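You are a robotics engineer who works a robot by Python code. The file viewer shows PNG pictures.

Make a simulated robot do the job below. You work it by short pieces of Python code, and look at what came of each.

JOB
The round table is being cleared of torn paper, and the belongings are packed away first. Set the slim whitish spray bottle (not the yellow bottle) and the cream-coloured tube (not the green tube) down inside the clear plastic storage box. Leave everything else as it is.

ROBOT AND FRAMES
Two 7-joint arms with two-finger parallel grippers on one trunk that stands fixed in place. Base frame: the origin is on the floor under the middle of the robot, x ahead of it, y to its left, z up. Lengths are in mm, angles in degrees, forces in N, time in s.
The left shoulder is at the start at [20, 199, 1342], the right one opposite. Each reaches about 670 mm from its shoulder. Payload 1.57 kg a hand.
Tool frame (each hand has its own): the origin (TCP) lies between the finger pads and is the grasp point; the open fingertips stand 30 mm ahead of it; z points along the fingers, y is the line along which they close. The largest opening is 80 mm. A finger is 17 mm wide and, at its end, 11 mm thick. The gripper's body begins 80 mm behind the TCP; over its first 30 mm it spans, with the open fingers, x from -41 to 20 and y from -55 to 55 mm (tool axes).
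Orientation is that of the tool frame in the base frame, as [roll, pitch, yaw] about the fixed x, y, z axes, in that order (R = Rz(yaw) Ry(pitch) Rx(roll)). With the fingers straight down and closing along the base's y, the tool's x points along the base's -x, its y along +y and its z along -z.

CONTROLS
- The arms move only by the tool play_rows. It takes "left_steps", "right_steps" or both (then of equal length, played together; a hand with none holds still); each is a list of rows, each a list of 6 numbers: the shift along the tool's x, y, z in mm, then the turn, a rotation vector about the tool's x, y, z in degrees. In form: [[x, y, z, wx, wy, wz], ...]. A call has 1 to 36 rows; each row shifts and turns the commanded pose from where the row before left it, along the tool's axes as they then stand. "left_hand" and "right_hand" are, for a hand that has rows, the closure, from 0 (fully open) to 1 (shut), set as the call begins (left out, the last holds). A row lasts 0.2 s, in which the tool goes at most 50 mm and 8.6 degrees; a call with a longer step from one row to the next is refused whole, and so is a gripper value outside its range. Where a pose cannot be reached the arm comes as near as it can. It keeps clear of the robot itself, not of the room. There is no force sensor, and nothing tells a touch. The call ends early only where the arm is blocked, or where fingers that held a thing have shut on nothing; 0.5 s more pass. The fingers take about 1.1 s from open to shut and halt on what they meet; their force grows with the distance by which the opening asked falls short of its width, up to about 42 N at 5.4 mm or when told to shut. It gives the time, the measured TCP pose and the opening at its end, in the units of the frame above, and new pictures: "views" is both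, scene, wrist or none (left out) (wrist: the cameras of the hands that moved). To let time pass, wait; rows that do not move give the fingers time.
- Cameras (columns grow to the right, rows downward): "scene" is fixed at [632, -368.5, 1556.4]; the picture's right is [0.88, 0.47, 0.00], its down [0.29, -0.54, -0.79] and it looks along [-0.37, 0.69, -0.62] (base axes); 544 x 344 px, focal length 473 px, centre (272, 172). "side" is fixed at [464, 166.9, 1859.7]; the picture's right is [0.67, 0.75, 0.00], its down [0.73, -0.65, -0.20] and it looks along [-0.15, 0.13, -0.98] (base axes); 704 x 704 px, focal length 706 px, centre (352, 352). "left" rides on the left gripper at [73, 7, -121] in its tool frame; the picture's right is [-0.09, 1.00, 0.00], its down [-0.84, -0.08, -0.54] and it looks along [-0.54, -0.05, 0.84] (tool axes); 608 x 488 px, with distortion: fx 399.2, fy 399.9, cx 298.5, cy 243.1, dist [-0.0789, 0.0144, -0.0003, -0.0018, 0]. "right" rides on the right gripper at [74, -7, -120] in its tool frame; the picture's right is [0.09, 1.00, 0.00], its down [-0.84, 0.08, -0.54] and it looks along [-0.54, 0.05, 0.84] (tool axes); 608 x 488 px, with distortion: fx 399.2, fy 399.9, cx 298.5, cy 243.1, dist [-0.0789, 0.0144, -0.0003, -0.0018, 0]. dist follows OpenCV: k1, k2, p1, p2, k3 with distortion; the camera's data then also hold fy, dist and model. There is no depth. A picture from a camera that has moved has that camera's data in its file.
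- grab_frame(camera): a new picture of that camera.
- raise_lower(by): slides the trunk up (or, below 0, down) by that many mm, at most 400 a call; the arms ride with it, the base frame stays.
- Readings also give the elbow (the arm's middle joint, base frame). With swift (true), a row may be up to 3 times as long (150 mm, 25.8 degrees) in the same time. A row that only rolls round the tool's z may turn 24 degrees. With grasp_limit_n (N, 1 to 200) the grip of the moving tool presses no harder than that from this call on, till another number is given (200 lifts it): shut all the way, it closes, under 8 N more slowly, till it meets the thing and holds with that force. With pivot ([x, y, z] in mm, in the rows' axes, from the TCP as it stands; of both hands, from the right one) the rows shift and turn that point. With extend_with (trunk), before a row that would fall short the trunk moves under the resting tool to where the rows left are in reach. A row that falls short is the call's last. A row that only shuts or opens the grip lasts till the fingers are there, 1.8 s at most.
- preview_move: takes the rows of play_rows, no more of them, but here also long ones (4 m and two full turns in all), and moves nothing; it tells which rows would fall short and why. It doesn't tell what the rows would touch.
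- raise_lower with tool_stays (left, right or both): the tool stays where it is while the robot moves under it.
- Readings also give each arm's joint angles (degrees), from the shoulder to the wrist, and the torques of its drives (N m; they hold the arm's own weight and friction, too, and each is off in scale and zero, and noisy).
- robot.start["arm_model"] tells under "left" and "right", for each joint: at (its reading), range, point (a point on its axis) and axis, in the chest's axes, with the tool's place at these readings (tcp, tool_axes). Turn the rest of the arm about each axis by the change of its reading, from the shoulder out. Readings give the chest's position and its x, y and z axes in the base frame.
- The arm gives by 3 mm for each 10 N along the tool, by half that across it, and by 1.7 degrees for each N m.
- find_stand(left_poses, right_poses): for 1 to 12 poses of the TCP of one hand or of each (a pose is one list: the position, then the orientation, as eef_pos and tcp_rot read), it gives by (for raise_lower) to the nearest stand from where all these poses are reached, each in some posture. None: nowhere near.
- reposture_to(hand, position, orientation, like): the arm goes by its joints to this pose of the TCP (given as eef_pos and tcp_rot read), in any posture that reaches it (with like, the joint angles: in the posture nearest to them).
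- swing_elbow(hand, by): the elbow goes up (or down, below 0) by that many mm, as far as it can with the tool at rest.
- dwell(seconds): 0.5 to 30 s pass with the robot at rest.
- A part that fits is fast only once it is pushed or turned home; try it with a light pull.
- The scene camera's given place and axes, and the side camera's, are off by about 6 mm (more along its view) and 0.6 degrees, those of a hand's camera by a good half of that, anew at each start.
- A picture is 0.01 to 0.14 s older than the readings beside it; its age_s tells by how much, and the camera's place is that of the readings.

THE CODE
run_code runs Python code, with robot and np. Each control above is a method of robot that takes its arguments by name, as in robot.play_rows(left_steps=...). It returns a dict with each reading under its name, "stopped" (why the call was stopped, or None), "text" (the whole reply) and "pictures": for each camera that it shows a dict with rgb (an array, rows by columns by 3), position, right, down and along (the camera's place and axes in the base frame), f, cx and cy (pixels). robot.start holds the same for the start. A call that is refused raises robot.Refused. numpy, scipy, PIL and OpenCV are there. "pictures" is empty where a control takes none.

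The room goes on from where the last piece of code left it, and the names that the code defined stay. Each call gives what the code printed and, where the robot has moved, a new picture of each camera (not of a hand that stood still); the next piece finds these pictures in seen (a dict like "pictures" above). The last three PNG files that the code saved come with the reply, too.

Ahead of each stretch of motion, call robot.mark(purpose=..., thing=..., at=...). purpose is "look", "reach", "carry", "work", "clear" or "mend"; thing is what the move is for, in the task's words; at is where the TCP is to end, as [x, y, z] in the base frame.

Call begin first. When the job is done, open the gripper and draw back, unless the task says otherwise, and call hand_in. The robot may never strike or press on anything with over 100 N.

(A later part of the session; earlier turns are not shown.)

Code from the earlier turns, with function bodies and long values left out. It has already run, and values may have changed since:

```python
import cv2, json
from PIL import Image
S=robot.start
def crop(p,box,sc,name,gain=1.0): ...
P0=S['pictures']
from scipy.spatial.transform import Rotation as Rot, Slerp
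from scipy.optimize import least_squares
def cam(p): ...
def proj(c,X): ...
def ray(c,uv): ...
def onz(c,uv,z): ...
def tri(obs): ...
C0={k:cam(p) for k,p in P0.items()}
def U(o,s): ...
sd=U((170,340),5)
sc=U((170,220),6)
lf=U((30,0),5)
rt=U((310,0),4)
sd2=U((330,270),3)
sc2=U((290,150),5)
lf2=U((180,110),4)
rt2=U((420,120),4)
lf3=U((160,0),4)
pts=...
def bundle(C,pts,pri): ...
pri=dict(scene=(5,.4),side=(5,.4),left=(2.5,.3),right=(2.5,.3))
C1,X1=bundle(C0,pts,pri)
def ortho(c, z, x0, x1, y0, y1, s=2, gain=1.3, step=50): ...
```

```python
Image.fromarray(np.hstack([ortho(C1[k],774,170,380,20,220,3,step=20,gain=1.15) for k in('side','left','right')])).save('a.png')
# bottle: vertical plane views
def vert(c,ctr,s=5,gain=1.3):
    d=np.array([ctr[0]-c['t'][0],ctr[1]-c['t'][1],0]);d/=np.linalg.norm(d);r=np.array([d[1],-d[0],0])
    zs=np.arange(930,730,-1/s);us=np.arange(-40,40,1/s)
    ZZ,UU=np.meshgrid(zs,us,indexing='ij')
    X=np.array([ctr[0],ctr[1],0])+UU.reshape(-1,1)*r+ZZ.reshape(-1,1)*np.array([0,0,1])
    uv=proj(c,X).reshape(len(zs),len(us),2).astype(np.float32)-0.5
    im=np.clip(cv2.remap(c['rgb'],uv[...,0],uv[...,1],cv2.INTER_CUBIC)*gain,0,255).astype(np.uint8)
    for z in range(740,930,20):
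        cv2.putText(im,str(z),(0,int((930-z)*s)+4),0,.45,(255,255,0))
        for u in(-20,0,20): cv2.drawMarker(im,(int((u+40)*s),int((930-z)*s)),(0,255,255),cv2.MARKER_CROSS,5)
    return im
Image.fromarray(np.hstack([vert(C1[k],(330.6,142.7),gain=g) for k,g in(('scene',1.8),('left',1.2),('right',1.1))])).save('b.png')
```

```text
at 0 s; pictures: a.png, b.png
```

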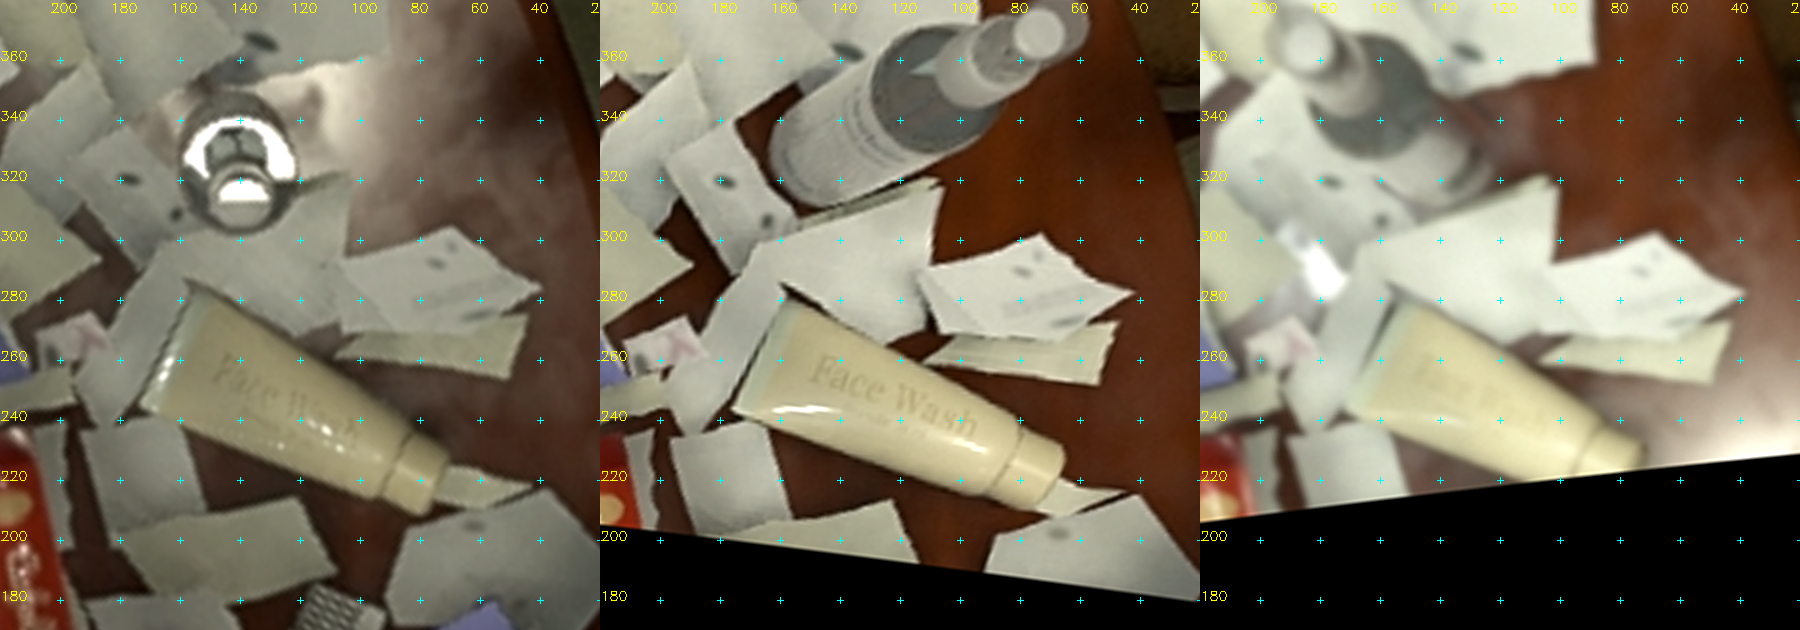

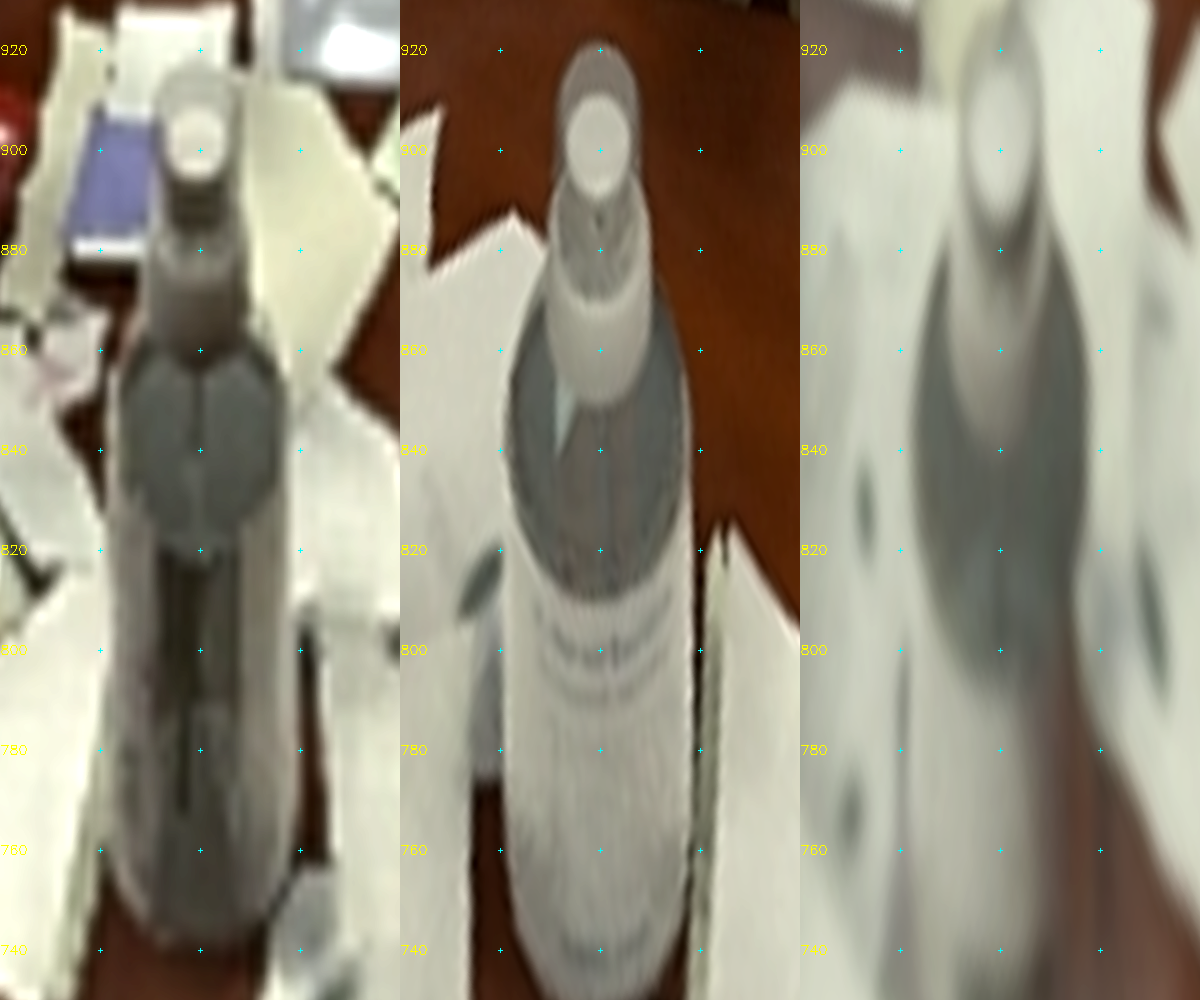

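```python
e=[(103,280),(120,380),(200,480),(300,530),(380,540),(647,270),(620,170),(540,70),(430,23)]
E=np.array([onz(C1['side'],uv,760) for uv in e])
s=least_squares(lambda p:np.hypot(E[:,0]-p[0],E[:,1]-p[1])-p[2],[230,400,400]);print('table',s.x,s.fun)
for z in (0,200,400): print('base',z,onz(C1['side'],(55,250),z),onz(C1['side'],(55,380),z))
for X in ([0,0,1342],[0,0,1000],[0,0,760],[20,199,1342],[20,-199,1342]): print(X,proj(C1['side'],X),proj(C1['scene'],X))
crop(P0['scene'],(0,0,340,220),4,'a.png',2.2)
crop(P0['side'],(0,0,460,540),2.4,'b.png',1.8)
def Rt(yaw,tilt=0,tdir=0):
    # fingers down, turned by yaw from the start, then leaned so the fingers point toward azimuth tdir
    R=Rot.from_euler('z',yaw,degrees=True).as_matrix()@np.diag([-1.,1,-1])
    ax=np.array([np.sin(np.radians(tdir)),-np.cos(np.radians(tdir)),0])
    return Rot.from_rotvec(ax*np.radians(tilt)).as_matrix()@R
def rpy(R): return Rot.from_matrix(R).as_euler('xyz',degrees=True).tolist()
def pose(p,R): return list(map(float,p))+rpy(R)
print(Rt(0,20,0)[:,2])
for nm,ps in dict(bot=[pose((331,143,842),Rt(0))],tube=[pose((233,103,795),Rt(64))],tube2=[pose((233,103,795),Rt(-116))],
   b1=[pose((420,390,846),Rt(0))],b2=[pose((420,310,846),Rt(0))],b3=[pose((500,350,846),Rt(0))],t1=[pose((500,350,800),Rt(180,15,0))],t2=[pose((490,340,800),Rt(0,12,0))]).items():
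    print(nm,robot.find_stand(left_poses=ps)['text'])
```

```text
table [202.6 443.4 445.6] [-4.1  3.4  0.6 -0.  -0.2 -0.  -2.8  3.   0.1]
base 0 [-582.4   -7.5    0. ] [-289.7 -227.     0. ]
base 200 [-470.1   11.1  200. ] [-208.9 -184.9  200. ]
base 400 [-357.8   29.6  400. ] [-128.  -142.7  400. ]
[0, 0, 1342] [[-195.3  189.4]] [[-7.2 15.6]]
[0, 0, 1000] [[ 10.7 304.5]] [[ 62.8 207.3]]
[0, 0, 760] [[ 82.  344.3]] [[ 94.3 293.3]]
[20, 199, 1342] [[24.3 55.7]] [[110.8 -20.3]]
[20, -199, 1342] [[-407.3  373.9]] [[-167.2   78.3]]
[ 0.3  0.  -0.9]
bot by: -100.0
tube by: -100.0
tube2 by: -100.0
b1 by: None
b2 by: -300.0
b3 by: None
t1 by: None
t2 by: None
at 0 s; pictures: scene, side, a.png, b.png
```

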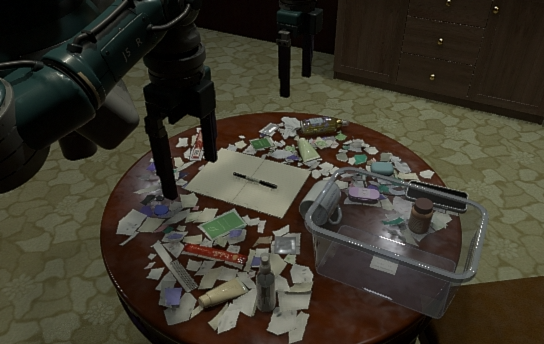

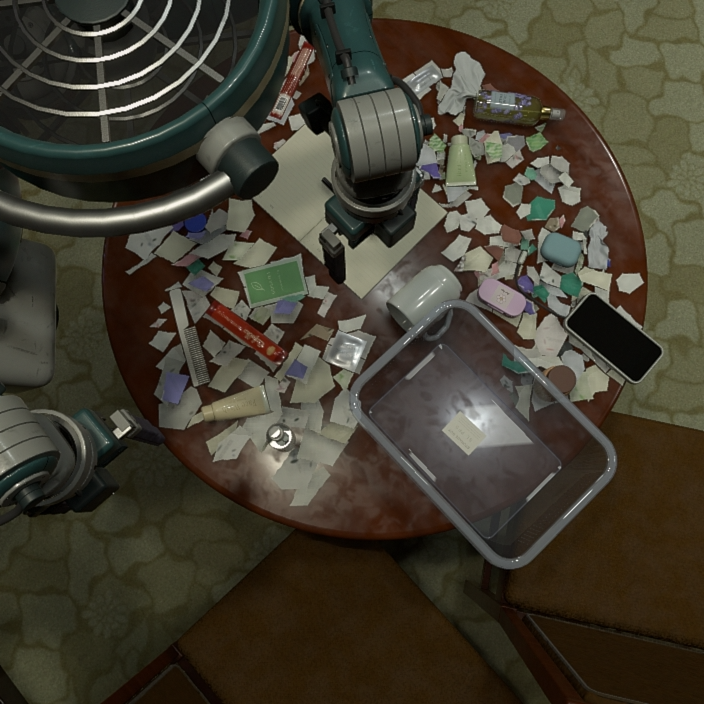

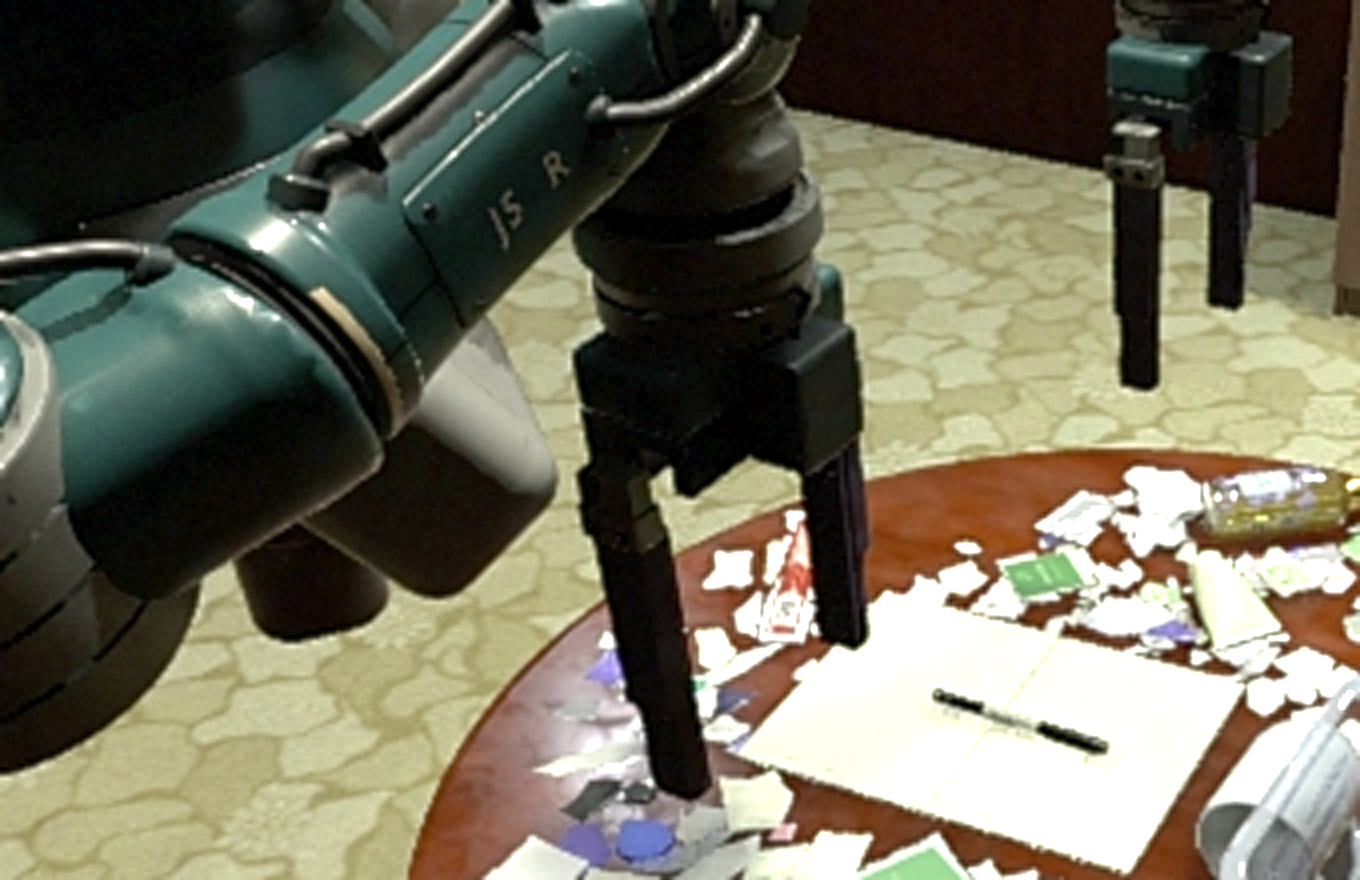

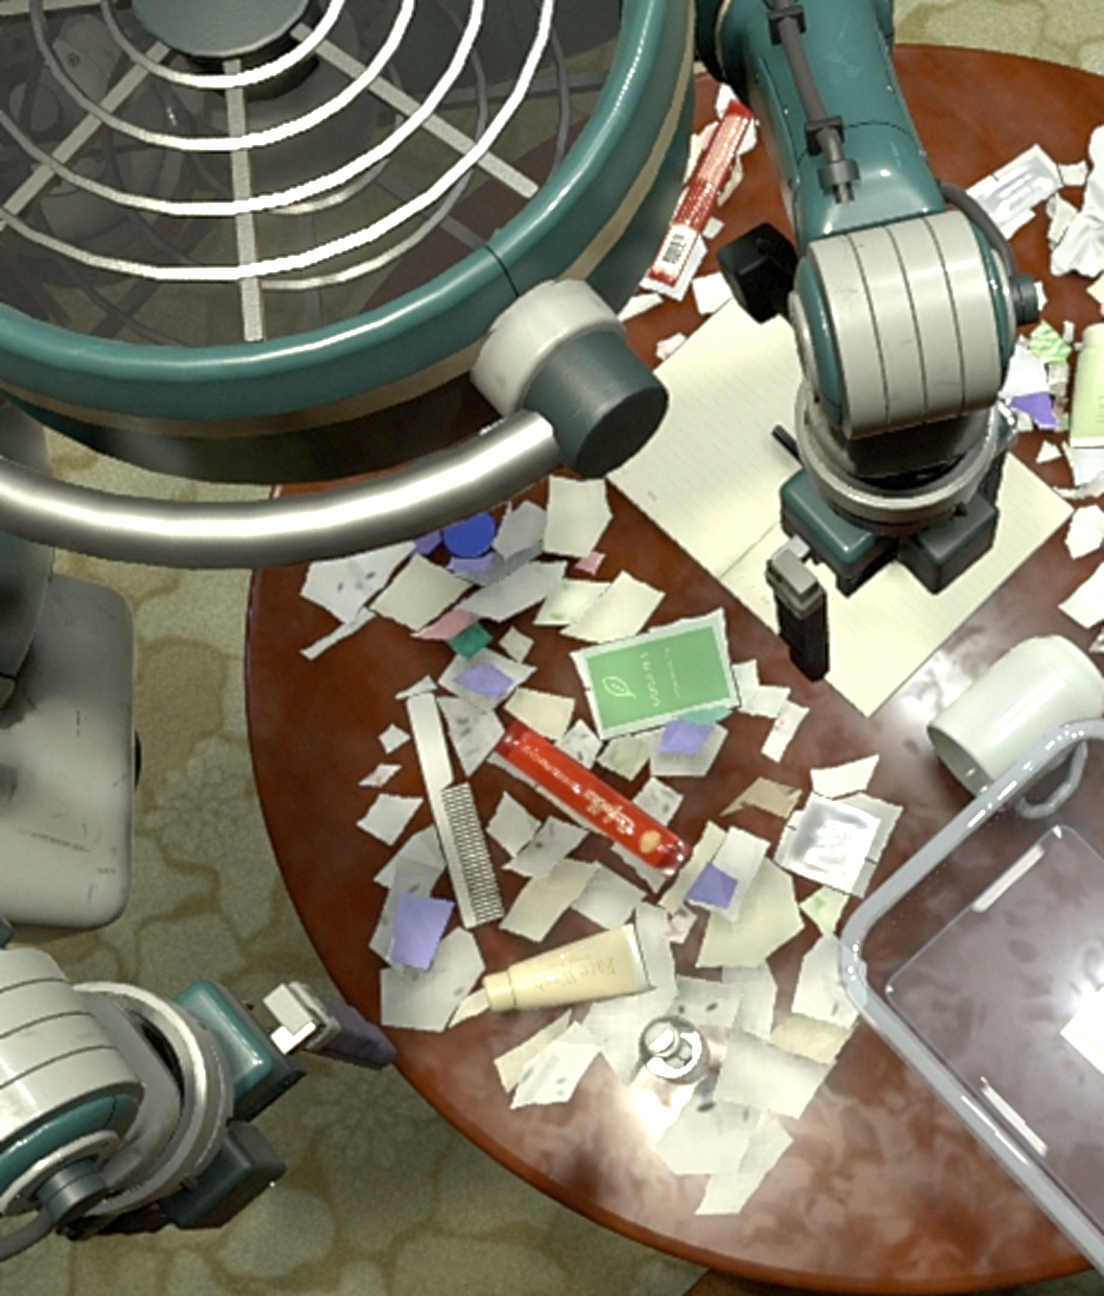

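```python
for a in [(555,480),(440,597),(310,520),(480,330),(310,640)]:
    for b in [(128,600),(122,912),(138,760)]:
        X,r=tri([(C1['scene'],np.array(a)/4),(C1['side'],np.array(b)/2.4)])
        print(a,b,X,r)
crop(P0['scene'],(30,50,170,190),7,'a.png',3.0)
crop(P0['side'],(0,200,140,420),5,'b.png',2.0)
AM=S['arm_model']
def fk(hand,q,h=1342.2):
    m=AM[hand];R=np.eye(3);t=np.zeros(3);P=[]
    for i in range(7):
        p=np.array(m['point'][i]);a=np.array(m['axis'][i]);a=a/np.linalg.norm(a)
        P.append(R@p+t)
        Ri=Rot.from_rotvec(a*np.radians(q[i]-m['at'][i])).as_matrix()
        t=t+R@(p-Ri@p);R=R@Ri
    o=np.array([0,1.3,h])
    return R@np.array(m['tcp'])+t+o,R@np.array(m['tool_axes']).T,np.array(P)+o
def ik(hand,p,R,h,q0,w=0.02):
    lo,hi=np.array(AM[hand]['range']).T;q0=np.clip(q0,lo+.1,hi-.1)
    def f(q):
        pp,RR,_=fk(hand,q,h)
        return np.r_[pp-p,Rot.from_matrix(RR@R.T).as_rotvec()*300,w*(q-q0)]
    s=least_squares(f,q0,bounds=(lo,hi));return s.x,np.linalg.norm(s.fun[:6])
for e in (2,10,20,30,40,60):
    q=np.array(AM['left']['at']);q[3]=e;P=fk('left',q)[2];print(e,np.linalg.norm(P[5]-P[1]))
```

```text
(555, 480) (128, 600) [  88.7  108.6 1157.6] [array([-12.4,  -5.2]), array([20.5,  9.1])]
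(555, 480) (122, 912) [ 201.9   27.6 1223.2] [array([0.3, 0.1]), array([-0.5, -0.2])]
(555, 480) (138, 760) [ 149.9   67.2 1190.3] [array([-4.7, -1.7]), array([7.5, 2.8])]
(440, 597) (128, 600) [  31.9   95.6 1080.9] [array([-4.7, -1.7]), array([7.5, 2.9])]
(440, 597) (122, 912) [ 169.2    9.  1171. ] [array([9.1, 2.6]), array([-13.4,  -3.7])]
(440, 597) (138, 760) [ 107.2   50.7 1127.4] [array([3.6, 1.1]), array([-5.5, -1.8])]
(310, 520) (128, 600) [  21.5   81.6 1114.9] [array([13.2,  3.8]), array([-20.6,  -6. ])]
(310, 520) (122, 912) [ 161.4   -1.4 1200.5] [array([27.7,  6.6]), array([-40.7,  -7.7])]
(310, 520) (138, 760) [  99.1   38.3 1160.2] [array([22. ,  5.6]), array([-33.3,  -7.7])]
(480, 330) (128, 600) [  99.6  103.3 1220.5] [array([1.5, 0.6]), array([-2.6, -0.9])]
(480, 330) (122, 912) [ 206.2   27.3 1274.2] [array([14.6,  4.7]), array([-23.1,  -5.9])]
(480, 330) (138, 760) [ 157.5   64.4 1247.7] [array([9.4, 3.2]), array([-15.4,  -4.6])]
(310, 640) (128, 600) [ -12.    79.5 1043.3] [array([8.2, 2.3]), array([-12.4,  -3.9])]
(310, 640) (122, 912) [ 144.5   -8.7 1150. ] [array([23. ,  5.2]), array([-32.8,  -6.8])]
(310, 640) (138, 760) [  75.2   33.1 1100.1] [array([17.2,  4.2]), array([-25.3,  -6.3])]
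2 460.95714259193045
10 462.92756082484067
20 462.22390967826993
30 458.00801009812653
40 450.312103239957
60 424.74195553589686
at 0 s; pictures: a.png, b.png
```

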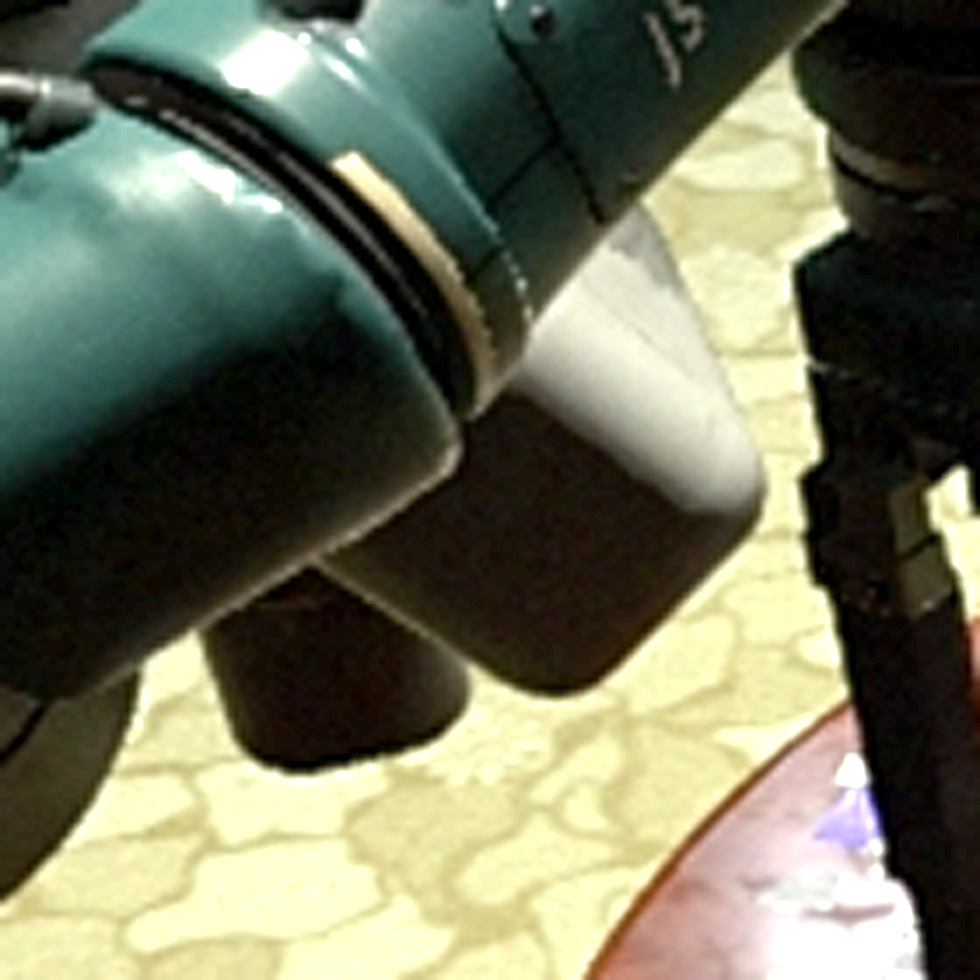

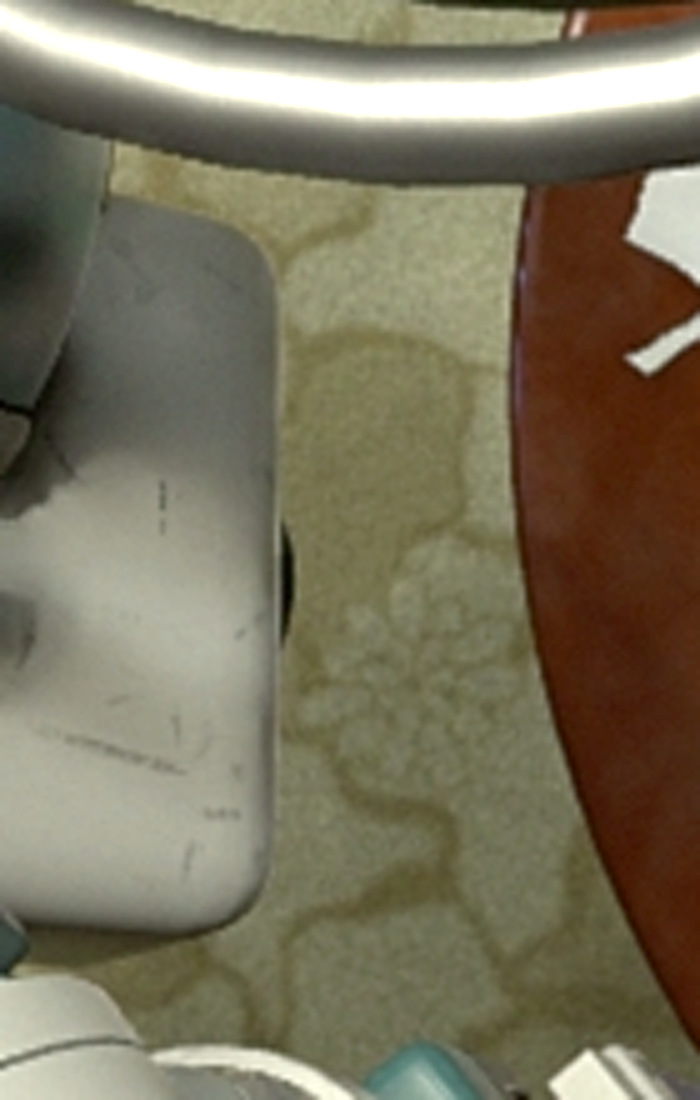

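```python
def getpose(r,hand): return np.array(r[hand+'_eef_pos'],float),Rot.from_euler('xyz',r[hand+'_tcp_rot'],degrees=True).as_matrix()
def torows(p0,R0,L):
    rows=[]
    for p,R in L:
        p=np.array(p,float)
        rows.append([float(v) for v in np.r_[R0.T@(p-p0),np.degrees(Rot.from_matrix(R0.T@R).as_rotvec())]]);p0,R0=p,R
    return rows
pL,RL=getpose(S,'left');pR,RR=getpose(S,'right')
for x in (410,430,440,450,460):
    r=robot.preview_move(left_steps=torows(pL,RL,[((x,330,1100),Rt(0))]));print(x,np.linalg.norm([x-20,130,1310-1342]),r['text'])
print(r.keys())
def boxpts(x0,x1,y0,y1,z0,z1): return np.array([[x,y,z] for x in(x0,x1) for y in(y0,y1) for z in(z0,z1)],float)
def drawbox(im,c,B,o,s,col):
    uv=(proj(c,B)-o)*s
    for i in range(8):
        for j in (1,2,4):
            if not i&j: cv2.line(im,tuple(int(v) for v in uv[i]),tuple(int(v) for v in uv[i|j]),col,1)
for nm,k,bx,s,g in (('a.png','scene',(120,0,340,210),5,2.5),('b.png','side',(280,60,460,300),5,1.8),('c.png','side',(0,370,180,540),5,1.8)):
    crop(P0[k],bx,s,nm,g);im=np.array(Image.open(nm))
    for p,R in((pL,RL),(pR,RR)):
        for B,col in((boxpts(-41,20,-55,55,-110,-80),(255,0,0)),(boxpts(-8.5,8.5,40,51,-80,30),(255,255,0)),(boxpts(-8.5,8.5,-51,-40,-80,30),(255,255,0)),(boxpts(60,95,-10,25,-145,-110),(0,255,255))):
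            drawbox(im,C1[k],B@R.T+p,np.array(bx[:2]),s,col)
    Image.fromarray(im).save(nm)
```

```text
410 412.33966580963323 every row is in reach
430 431.30499649320086 every row is in reach
440 440.82195952561165 every row is in reach
450 450.35985611508494 every row is in reach
460 459.91738388541046 every row is in reach
dict_keys(['stopped', 'text', 'every row is in reach', 'pictures'])
at 0 s; pictures: scene, side, a.png, b.png, c.png
```

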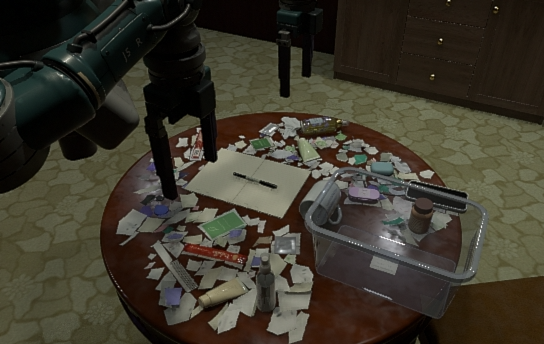

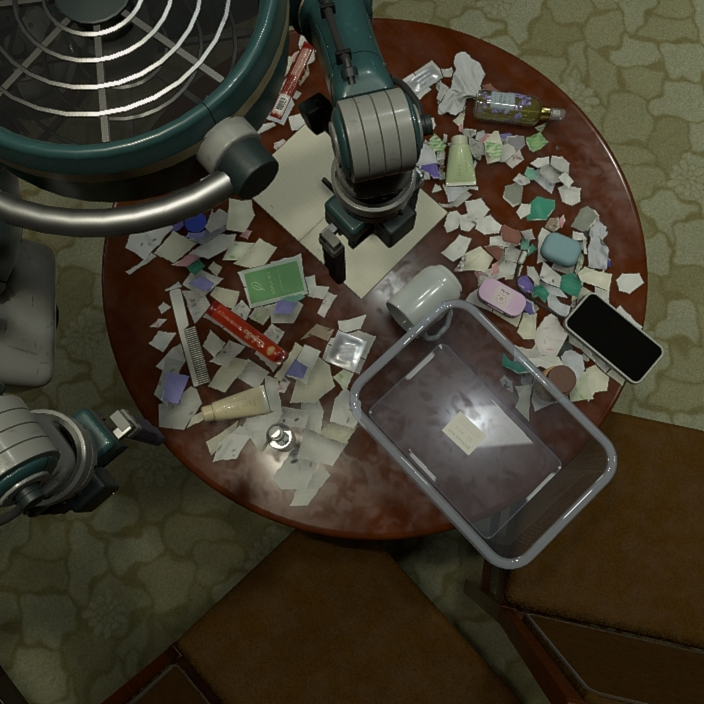

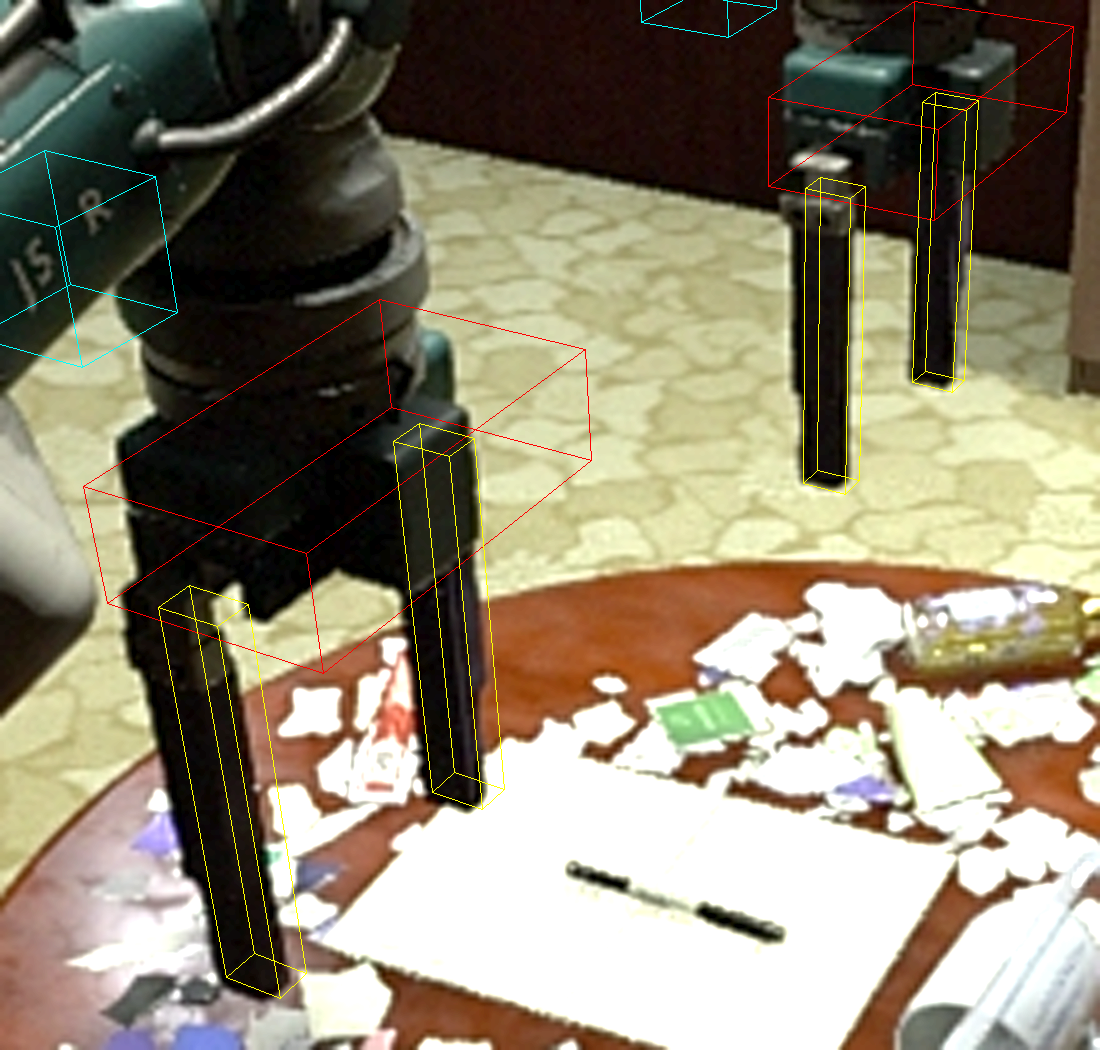

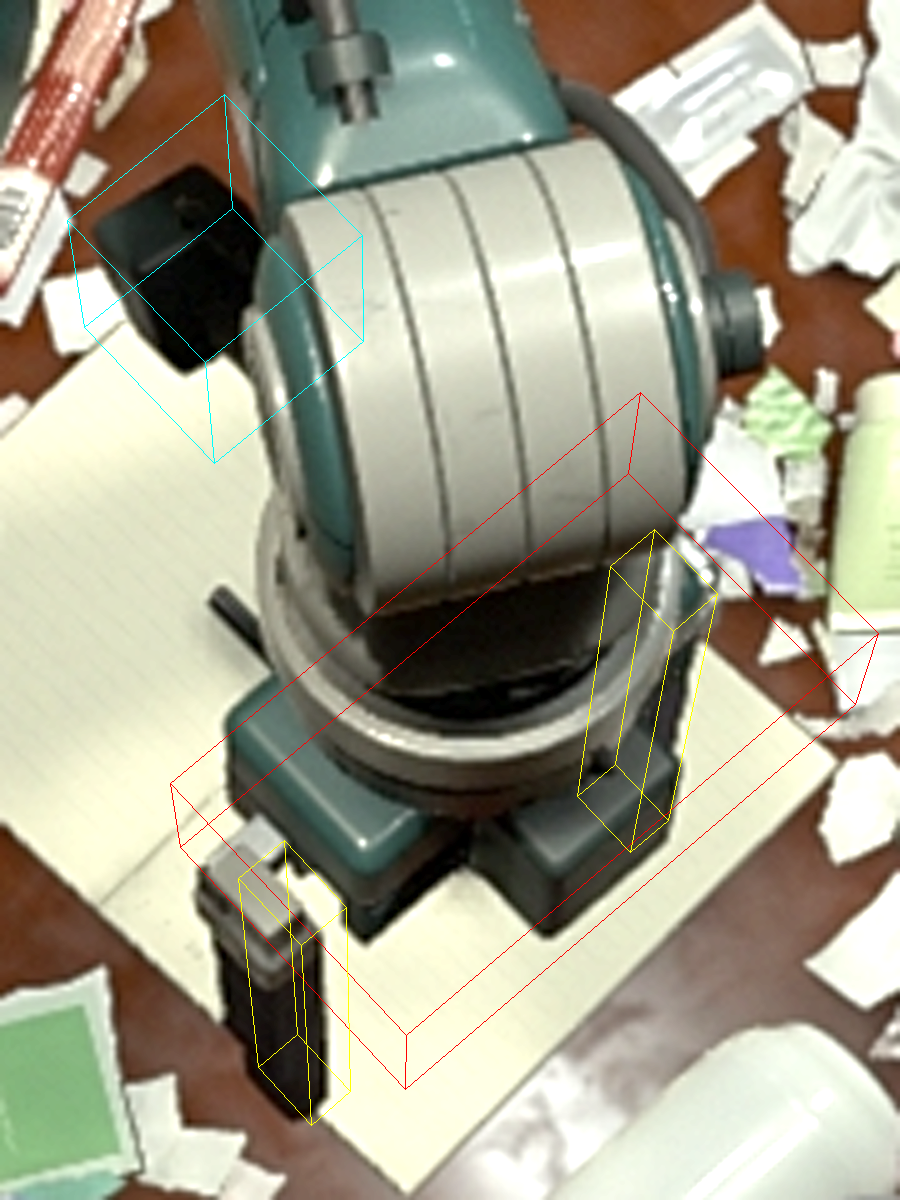

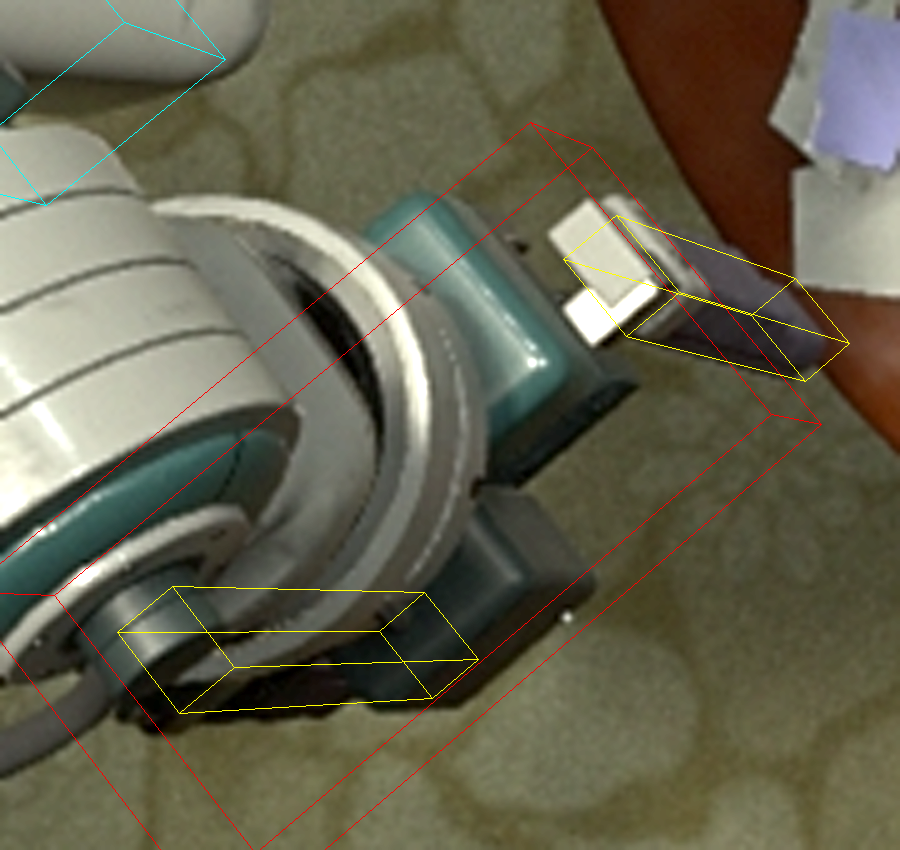

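```python
from scipy.optimize import differential_evolution
def surf(x0,x1,y0,y1,z0,z1,d=10):
    g=[np.linspace(a,b,max(2,int(np.ceil(abs(b-a)/d))+1)) for a,b in((x0,x1),(y0,y1),(z0,z1))]
    P=np.array(np.meshgrid(*g)).reshape(3,-1).T
    m=np.isin(P[:,0],[x0,x1])|np.isin(P[:,1],[y0,y1])|np.isin(P[:,2],[z0,z1]);return P[m]
def cyl(r,z0,z1,n=20):
    a=np.linspace(0,2*np.pi,n,endpoint=False)
    return np.array([[r*np.cos(t),r*np.sin(t),z] for z in np.linspace(z0,z1,int(abs(z1-z0)/10)+2) for t in a])
def handpts(w):
    h=w/2
    return np.vstack([surf(-20,20,-41,41,-115,-80),surf(-41,-20,-18,18,-115,-80),surf(-8.5,8.5,h,h+11,0,30),surf(-8.5,8.5,-h-11,-h,0,30),
      surf(-11,11,h,h+15,-90,0),surf(-11,11,-h-15,-h,-90,0),surf(58,97,-10,25,-148,-110),surf(30,60,-12,20,-140,-115),cyl(37,-115,-165),cyl(48,-175,-250)])
ZT=761.
Rb=Rot.from_euler('z',1.4,degrees=True).as_matrix()
def boxclear(P):
    Q=(P-[512.5,351.5,0])@Rb;z=np.clip(Q[:,2],ZT,919);t=(z-ZT)/(919-ZT)
    hx=131+t*18;hy=81+t*19;r=10+t*23
    q=np.c_[abs(Q[:,0])-hx+r,abs(Q[:,1])-hy+r]
    d=np.linalg.norm(np.maximum(q,0),axis=1)+np.minimum(q.max(1),0)-r
    dd=np.where(d<0,-d,np.maximum(d-14,0))
    return np.hypot(dd,np.maximum(Q[:,2]-919,0)),d
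def inclear(P):
    c,d=boxclear(P);return np.where((d>0)&(P[:,2]<919),-d,c).min()
def botclear(P,b,z0=ZT+3):
    z=P[:,2]-z0;r=np.interp(z,[0,88,104,146],[18.5,18.5,11,9])
    d=np.hypot(P[:,0]-b[0],P[:,1]-b[1])-r
    return np.where(z>146,np.hypot(np.maximum(d,0),z-146),d).min()
def tubepts(G,capdir,sg=36):
    u=-np.array([np.cos(np.radians(capdir)),np.sin(np.radians(capdir)),0]);v=np.array([-u[1],u[0],0])
    return np.array([np.array(G)+u*(s-sg)+v*k*np.interp(s,[0,17,102],[11,13,21]) for s in np.linspace(0,102,11) for k in(-1,0,1)])
HB=handpts(56);HT=handpts(44)
def evalp(v,flip,h,verbose=False):
    bx,by,bt,ba,gx,gy,tt,ta=v
    R1=Rt(ba,bt,ba);p1=np.array([bx,by,846.])
    R2=Rt(ta+180,tt,ta);G=np.array([gx,gy,ZT+14]);p2=G-R2[:,2]*21
    T=tubepts(G,ta if flip else ta+180);H2=HT@R2.T+p2
    cl=[inclear(HB@R1.T+p1),inclear(cyl(18.5,0,0)+[bx,by,ZT+3]),inclear(H2),botclear(H2,(bx,by))-3,inclear(T),botclear(T,(bx,by))]
    rs=[np.linalg.norm(p-210*R[:,2]-[20,200,h]) for p,R in((p1,R1),(p2,R2))]
    if verbose: print(np.array(v),'clear',np.array(cl),'reach',np.array(rs))
    return -(min(cl)+.02*np.mean(cl))+2*sum(max(0,r-446) for r in rs)
for flip,h,tb,ab in((1,1172,(10,25),(-60,-15)),(1,1140,(5,25),(-60,-15)),(0,1172,(0,20),(20,90)),(0,1120,(0,3),(20,90))):
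    s=differential_evolution(evalp,[(400,500),(290,415),(0,25),(-40,50),(420,540),(290,400),tb,ab],args=(flip,h),maxiter=60,popsize=10,seed=1,polish=False)
    print(flip,h);evalp(s.x,flip,h,True)
```

```text
1 1172
[459.7 386.8  14.8   0.6 461.2 313.9  12.9 -15.2] clear [11.1 26.3 11.  11.4 11.2 34.5] reach [446. 446.]
1 1140
[414.2 383.4   3.4   3.7 487.7 316.8  18.  -15.5] clear [13.6 15.4 13.2 13.6 27.6 14.1] reach [431.7 445.6]
0 1172
[428.3 387.4   5.8  48.9 437.3 320.7   6.2  46.3] clear [14.9 24.9 14.8 15.3 20.5 15.3] reach [445.6 445.7]
0 1120
[414.2 382.    1.6   0.  440.9 318.7   2.3  61.1] clear [15.1 15.3 15.7 15.1 15.  16.5] reach [433.7 445.8]
at 0 s; pictures: none, as the robot has not moved
```

```python
def evalp(v,flip,h,verbose=False):
    bx,by,bt,ba,gx,gy,tt,ta=v
    R1=Rt(ba,bt,ba);p1=np.array([bx,by,834.])
    R2=Rt(ta+180,tt,ta);G=np.array([gx,gy,ZT+14]);p2=G-R2[:,2]*21
    T=tubepts(G,ta if flip else ta+180);H2=HT@R2.T+p2
    cl=[inclear(HB@R1.T+p1),inclear(cyl(18.5,0,0)+[bx,by,ZT+3]),inclear(H2),botclear(H2,(bx,by))-3,inclear(T),botclear(T,(bx,by))]
    rs=[np.linalg.norm(p-210*R[:,2]-[20,200,h]) for p,R in((p1,R1),(p2,R2))]
    if verbose: print(np.array(v),'clear',np.array(cl),'reach',np.array(rs))
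    return -(min(cl)+.02*np.mean(cl))+2*sum(max(0,r-446) for r in rs)
for flip,h,tb,ab in((1,1172,(10,22),(-70,-25)),(1,1152,(5,20),(-70,-25)),(1,1152,(5,15),(-70,-25)),(0,1152,(0,10),(25,90))):
    s=differential_evolution(evalp,[(520,600),(290,415),(35,58),(-40,50),(420,540),(290,400),tb,ab],args=(flip,h),maxiter=60,popsize=10,seed=1,polish=False)
    print(flip,h);evalp(s.x,flip,h,True)
```

```text
1 1172
[563.5 323.2  50.5   7.3 463.9 316.5  20.2 -31.6] clear [14.2 33.3 14.5 52.  16.4 46.7] reach [445.9 446. ]
1 1152
[569.4 331.2  48.4   8.9 472.8 326.4  19.2 -25.8] clear [21.8 41.2 23.  44.1 24.  41.8] reach [445.9 445.5]
1 1152
[563.4 343.   47.3  12.1 466.5 319.7  14.9 -25. ] clear [17.2 53.1 17.  45.9 17.4 47.7] reach [444. 446.]
0 1152
[569.8 330.5  48.7   8.1 447.2 333.1   8.2  46.5] clear [22.  40.5 24.4 54.6 32.7 53.2] reach [445.9 444.4]
at 0 s; pictures: none, as the robot has not moved
```

```python
from scipy.interpolate import PchipInterpolator
from scipy.spatial.transform import RotationSpline
from scipy.ndimage import gaussian_filter1d
def path(p0,R0,W,vmax=36,wmax=7,smooth=0.6,ramp=3):
    P=np.array([p0]+[w[0] for w in W],float);Rs=Rot.from_matrix(np.array([R0]+[w[1] for w in W]))
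    seg=[max(np.linalg.norm(P[i+1]-P[i])/vmax,np.degrees((Rs[i].inv()*Rs[i+1]).magnitude())/wmax,1e-3) for i in range(len(W))]
    T=np.r_[0,np.cumsum(seg)];N=1000;t=np.linspace(0,T[-1],N)
    Q=Slerp(T,Rs)(np.clip(t,0,T[-1])).as_quat()
    for i in range(1,N):
        if Q[i]@Q[i-1]<0:Q[i]*=-1
    A=np.c_[np.array([np.interp(t,T,P[:,k]) for k in range(3)]).T,Q]
    A=gaussian_filter1d(np.vstack([2*A[0]-A[:0:-1],A,2*A[-1]-A[-2::-1]]),min(smooth/T[-1],.2)*N,axis=0)[N-1:2*N-1]
    n=1
    while True:
        i=np.arange(n);v=np.minimum(1,np.minimum(i+1,n-i)/ramp)
        if v.sum()>=T[-1]:break
        n+=1
    idx=np.round(np.cumsum(v)/v.sum()*(N-1)).astype(int)
    return [(A[j,:3],Rot.from_quat(A[j,3:]).as_matrix()) for j in idx]
Rg=Rt(-45,48,-45);pg=np.array([331.5,143,832.]);Rp=Rt(8,48,8);pp=np.array([569,331,835.])
Rtg=Rt(64.2,19,244.2);Gt=np.array([234,104.5,ZT+12]);ptg=Gt-21*Rtg[:,2]
Rtp=Rt(152,19,-28);ptp=np.array([471,325,ZT+15])-21*Rtp[:,2]
W=[(pg-75*Rg[:,2],Rg),(pg,Rg),((331,150,900),Rg),((345,180,1020),Rt(-38,48,-38)),((450,270,1030),Rt(-12,48,-12)),((560,328,1010),Rp),((569,331,930),Rp),(pp,Rp),
   ((562,330,900),Rp),((545,328,1010),Rp),((400,270,1020),Rt(35,22,0)),(ptg-120*Rtg[:,2],Rtg),(ptg,Rtg),(ptg+[15,40,120],Rtg),((320,230,1000),Rt(100,19,280)),((450,335,990),Rtp),(ptp,Rtp),((440,335,1020),Rtp)]
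up=np.array([0,0,190.])
r=robot.preview_move(left_steps=torows(pL,RL,[(np.array(p)+up,R) for p,R in W]));print(r['text'])
q=np.array(AM['left']['at'])
for p,R in W:
    q,e=ik('left',np.array(p,float),R,1152,q);print(np.array(p,float),q,round(e,1),fk('left',q,1152)[2][3])
```

```text
every row is in reach
[292.1 182.4 882.2] [ 29.5  86.8 -67.5 134.5  39.8 -19.5  24.3] 0.0 [  47.2  437.8 1124.3]
[331.5 143.  832. ] [ 30.4  66.7 -69.  120.3  34.7 -25.6  23.3] 0.0 [  87.4  410.3 1055.8]
[331. 150. 900.] [ 38.8  75.2 -65.5 131.5  48.6 -32.7  20.4] 0.0 [  81.2  425.4 1093.1]
[ 345.  180. 1020.] [ 55.4  83.4 -51.2 137.6  76.1 -49.6  19.6] 0.0 [  68.7  435.5 1138.4]
[ 450.  270. 1030.] [ 61.9  70.6 -52.  113.6  63.  -61.3  30.7] 0.0 [ 115.   419.  1119.5]
[ 560.  328. 1010.] [ 71.2  47.1 -57.9  73.7  48.2 -61.3  32.4] 0.0 [ 194.1  360.4 1107.6]
[569. 331. 930.] [ 62.9  43.1 -60.   64.4  43.9 -48.   33.2] 0.0 [ 195.4  347.  1077. ]
[569. 331. 835.] [ 55.7  33.4 -61.9  44.5  41.9 -30.3  30.5] 0.0 [ 202.4  312.7 1042.5]
[562. 330. 900.] [ 58.7  42.9 -60.3  64.4  40.9 -44.2  35.9] 0.0 [ 189.7  346.5 1064. ]
[ 545.  328. 1010.] [ 69.   50.6 -56.8  80.4  47.6 -63.1  35.3] 0.0 [ 182.7  371.2 1105. ]
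[ 400.  270. 1020.] [ 73.2  59.  -53.  107.2  72.6 -97.6  75.7] 0.0 [ 159.7  394.5 1126.2]
[254.  145.8 906.3] [ 54.4  55.5 -59.5 122.4  89.2 -89.2 125.6] 0.0 [ 153.1  384.6 1073.1]
[237.  110.7 792.9] [ 41.   46.6 -70.3 113.8  69.2 -75.5 124.1] 0.0 [ 146.4  357.  1020.2]
[252.  150.7 912.9] [ 54.9  56.9 -58.6 123.3  90.6 -89.7 125.5] 0.0 [ 150.2  388.3 1077.2]
[ 320.  230. 1000.] [ 66.3  65.9 -49.3 109.9  99.3 -95.9 142.9] 0.0 [ 133.   410.5 1121.1]
[450. 335. 990.] [ 75.2  54.  -54.7  70.   78.8 -90.2 163.5] 0.0 [ 176.6  381.2 1126.2]
[465.  328.2 795.9] [ 55.6  40.  -57.8  44.9  75.8 -61.1 148.6] 0.0 [ 191.   336.9 1051.9]
[ 440.  335. 1020.] [ 78.2  55.2 -52.8  72.6  79.5 -95.4 165.2] 0.0 [ 173.8  384.7 1136.1]
at 0 s; pictures: scene, side
```

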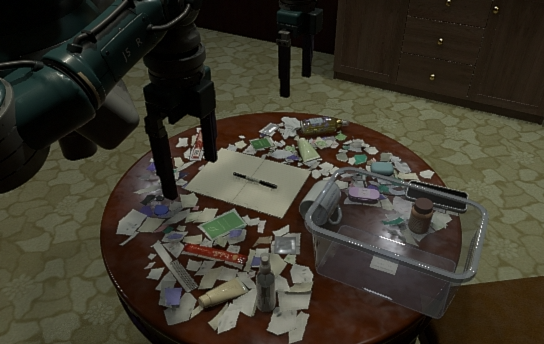

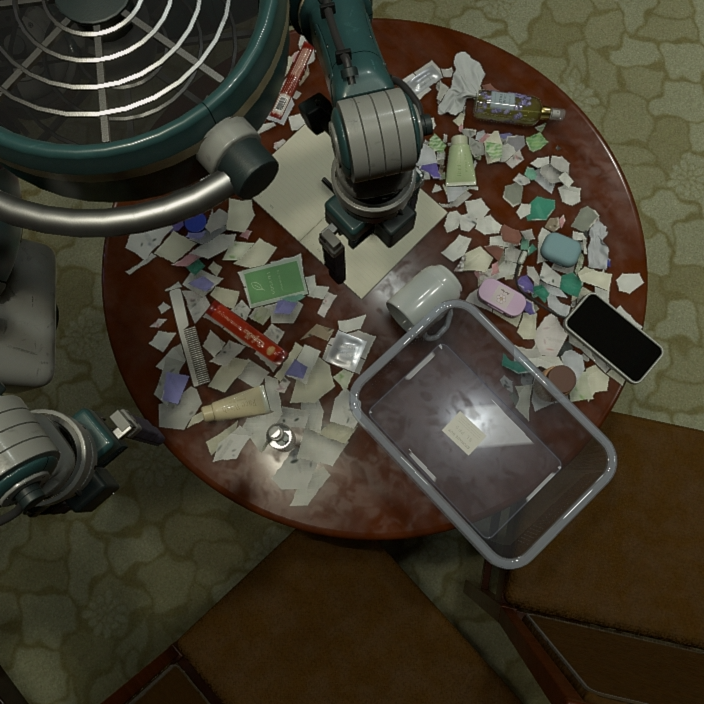

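```python
def show(r):
    print({k:r[k] for k in('stopped','clock','left_eef_pos','left_tcp_rot','left_width','left_joint angles','left_joint torques','left_elbow','right_eef_pos','chest position') if k in r})
cmd=None
def go(W,hand=None,lim=None,**kw):
    global cmd,last
    L=path(cmd[0],cmd[1],W,**kw);rows=torows(cmd[0],cmd[1],L)
    pv=robot.preview_move(left_steps=rows)
    if not pv['text'].startswith('every row is in reach'): raise Exception(pv['text'])
    a={}
    if hand is not None:a['left_hand']=hand
    if lim is not None:a['grasp_limit_n']=lim
    last=robot.play_rows(left_steps=rows,**a);cmd=L[-1];show(last)
    p,R=getpose(last,'left');print(len(rows),'rows; err',p-cmd[0],np.degrees(Rot.from_matrix(R@cmd[1].T).as_rotvec()))
    if last['stopped']: raise Exception(last['text'])
robot.mark(purpose='reach',thing='slim whitish spray bottle',at=pg.tolist())
last=robot.raise_lower(by=-190);show(last)
assert not last['stopped']
Pm={k:robot.grab_frame(camera=k)['pictures'][k] for k in('left','right')}
cmd=getpose(last,'left')
W=[(pg-75*Rg[:,2],Rg)]
L=path(*cmd,W);H80=handpts(80)
cb=min(boxclear(H80@R.T+p)[0].min() for p,R in L);cbo=min(botclear(H80@R.T+p,pg,ZT) for p,R in L);print(cb,cbo)
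assert cb>20 and cbo>15
go(W,hand=0)
Image.fromarray(np.hstack([Pm['left']['rgb'],Pm['right']['rgb']])).save('a.png')
```

```text
{'stopped': None, 'clock': 2.9, 'left_eef_pos': [286.0, 351.6, 988.3], 'left_tcp_rot': [179.9, 0.2, 180.0], 'left_width': 80.1, 'left_joint angles': [59.4, 78.5, -44.3, 109.2, 89.4, -106.5, 28.3], 'left_joint torques': [4.55, 3.36, 3.94, 0.22, -0.05, 0.05, 0.01], 'left_elbow': [89.5, 428.2, 1137.7], 'right_eef_pos': [294.7, 15.9, 1007.9], 'chest position': [-0.5, -0.4, 1153.6]}
20.610916237690887 36.43007366160983
{'stopped': None, 'clock': 5.9, 'left_eef_pos': [291.1, 184.3, 882.2], 'left_tcp_rot': [-179.6, 47.6, 135.7], 'left_width': 80.1, 'left_joint angles': [30.0, 87.0, -68.2, 134.1, 40.6, -19.3, 23.9], 'left_joint torques': [3.69, 3.66, 3.65, 1.87, -0.15, 0.47, 0.06], 'left_elbow': [45.9, 434.7, 1121.9], 'right_eef_pos': [294.7, 15.9, 1007.5], 'chest position': [-0.5, -0.4, 1153.5]}
12 rows; err [-1.   1.9  0. ] [0.1 0.5 0.4]
at 6 s; pictures: scene, right, left, side, a.png
```

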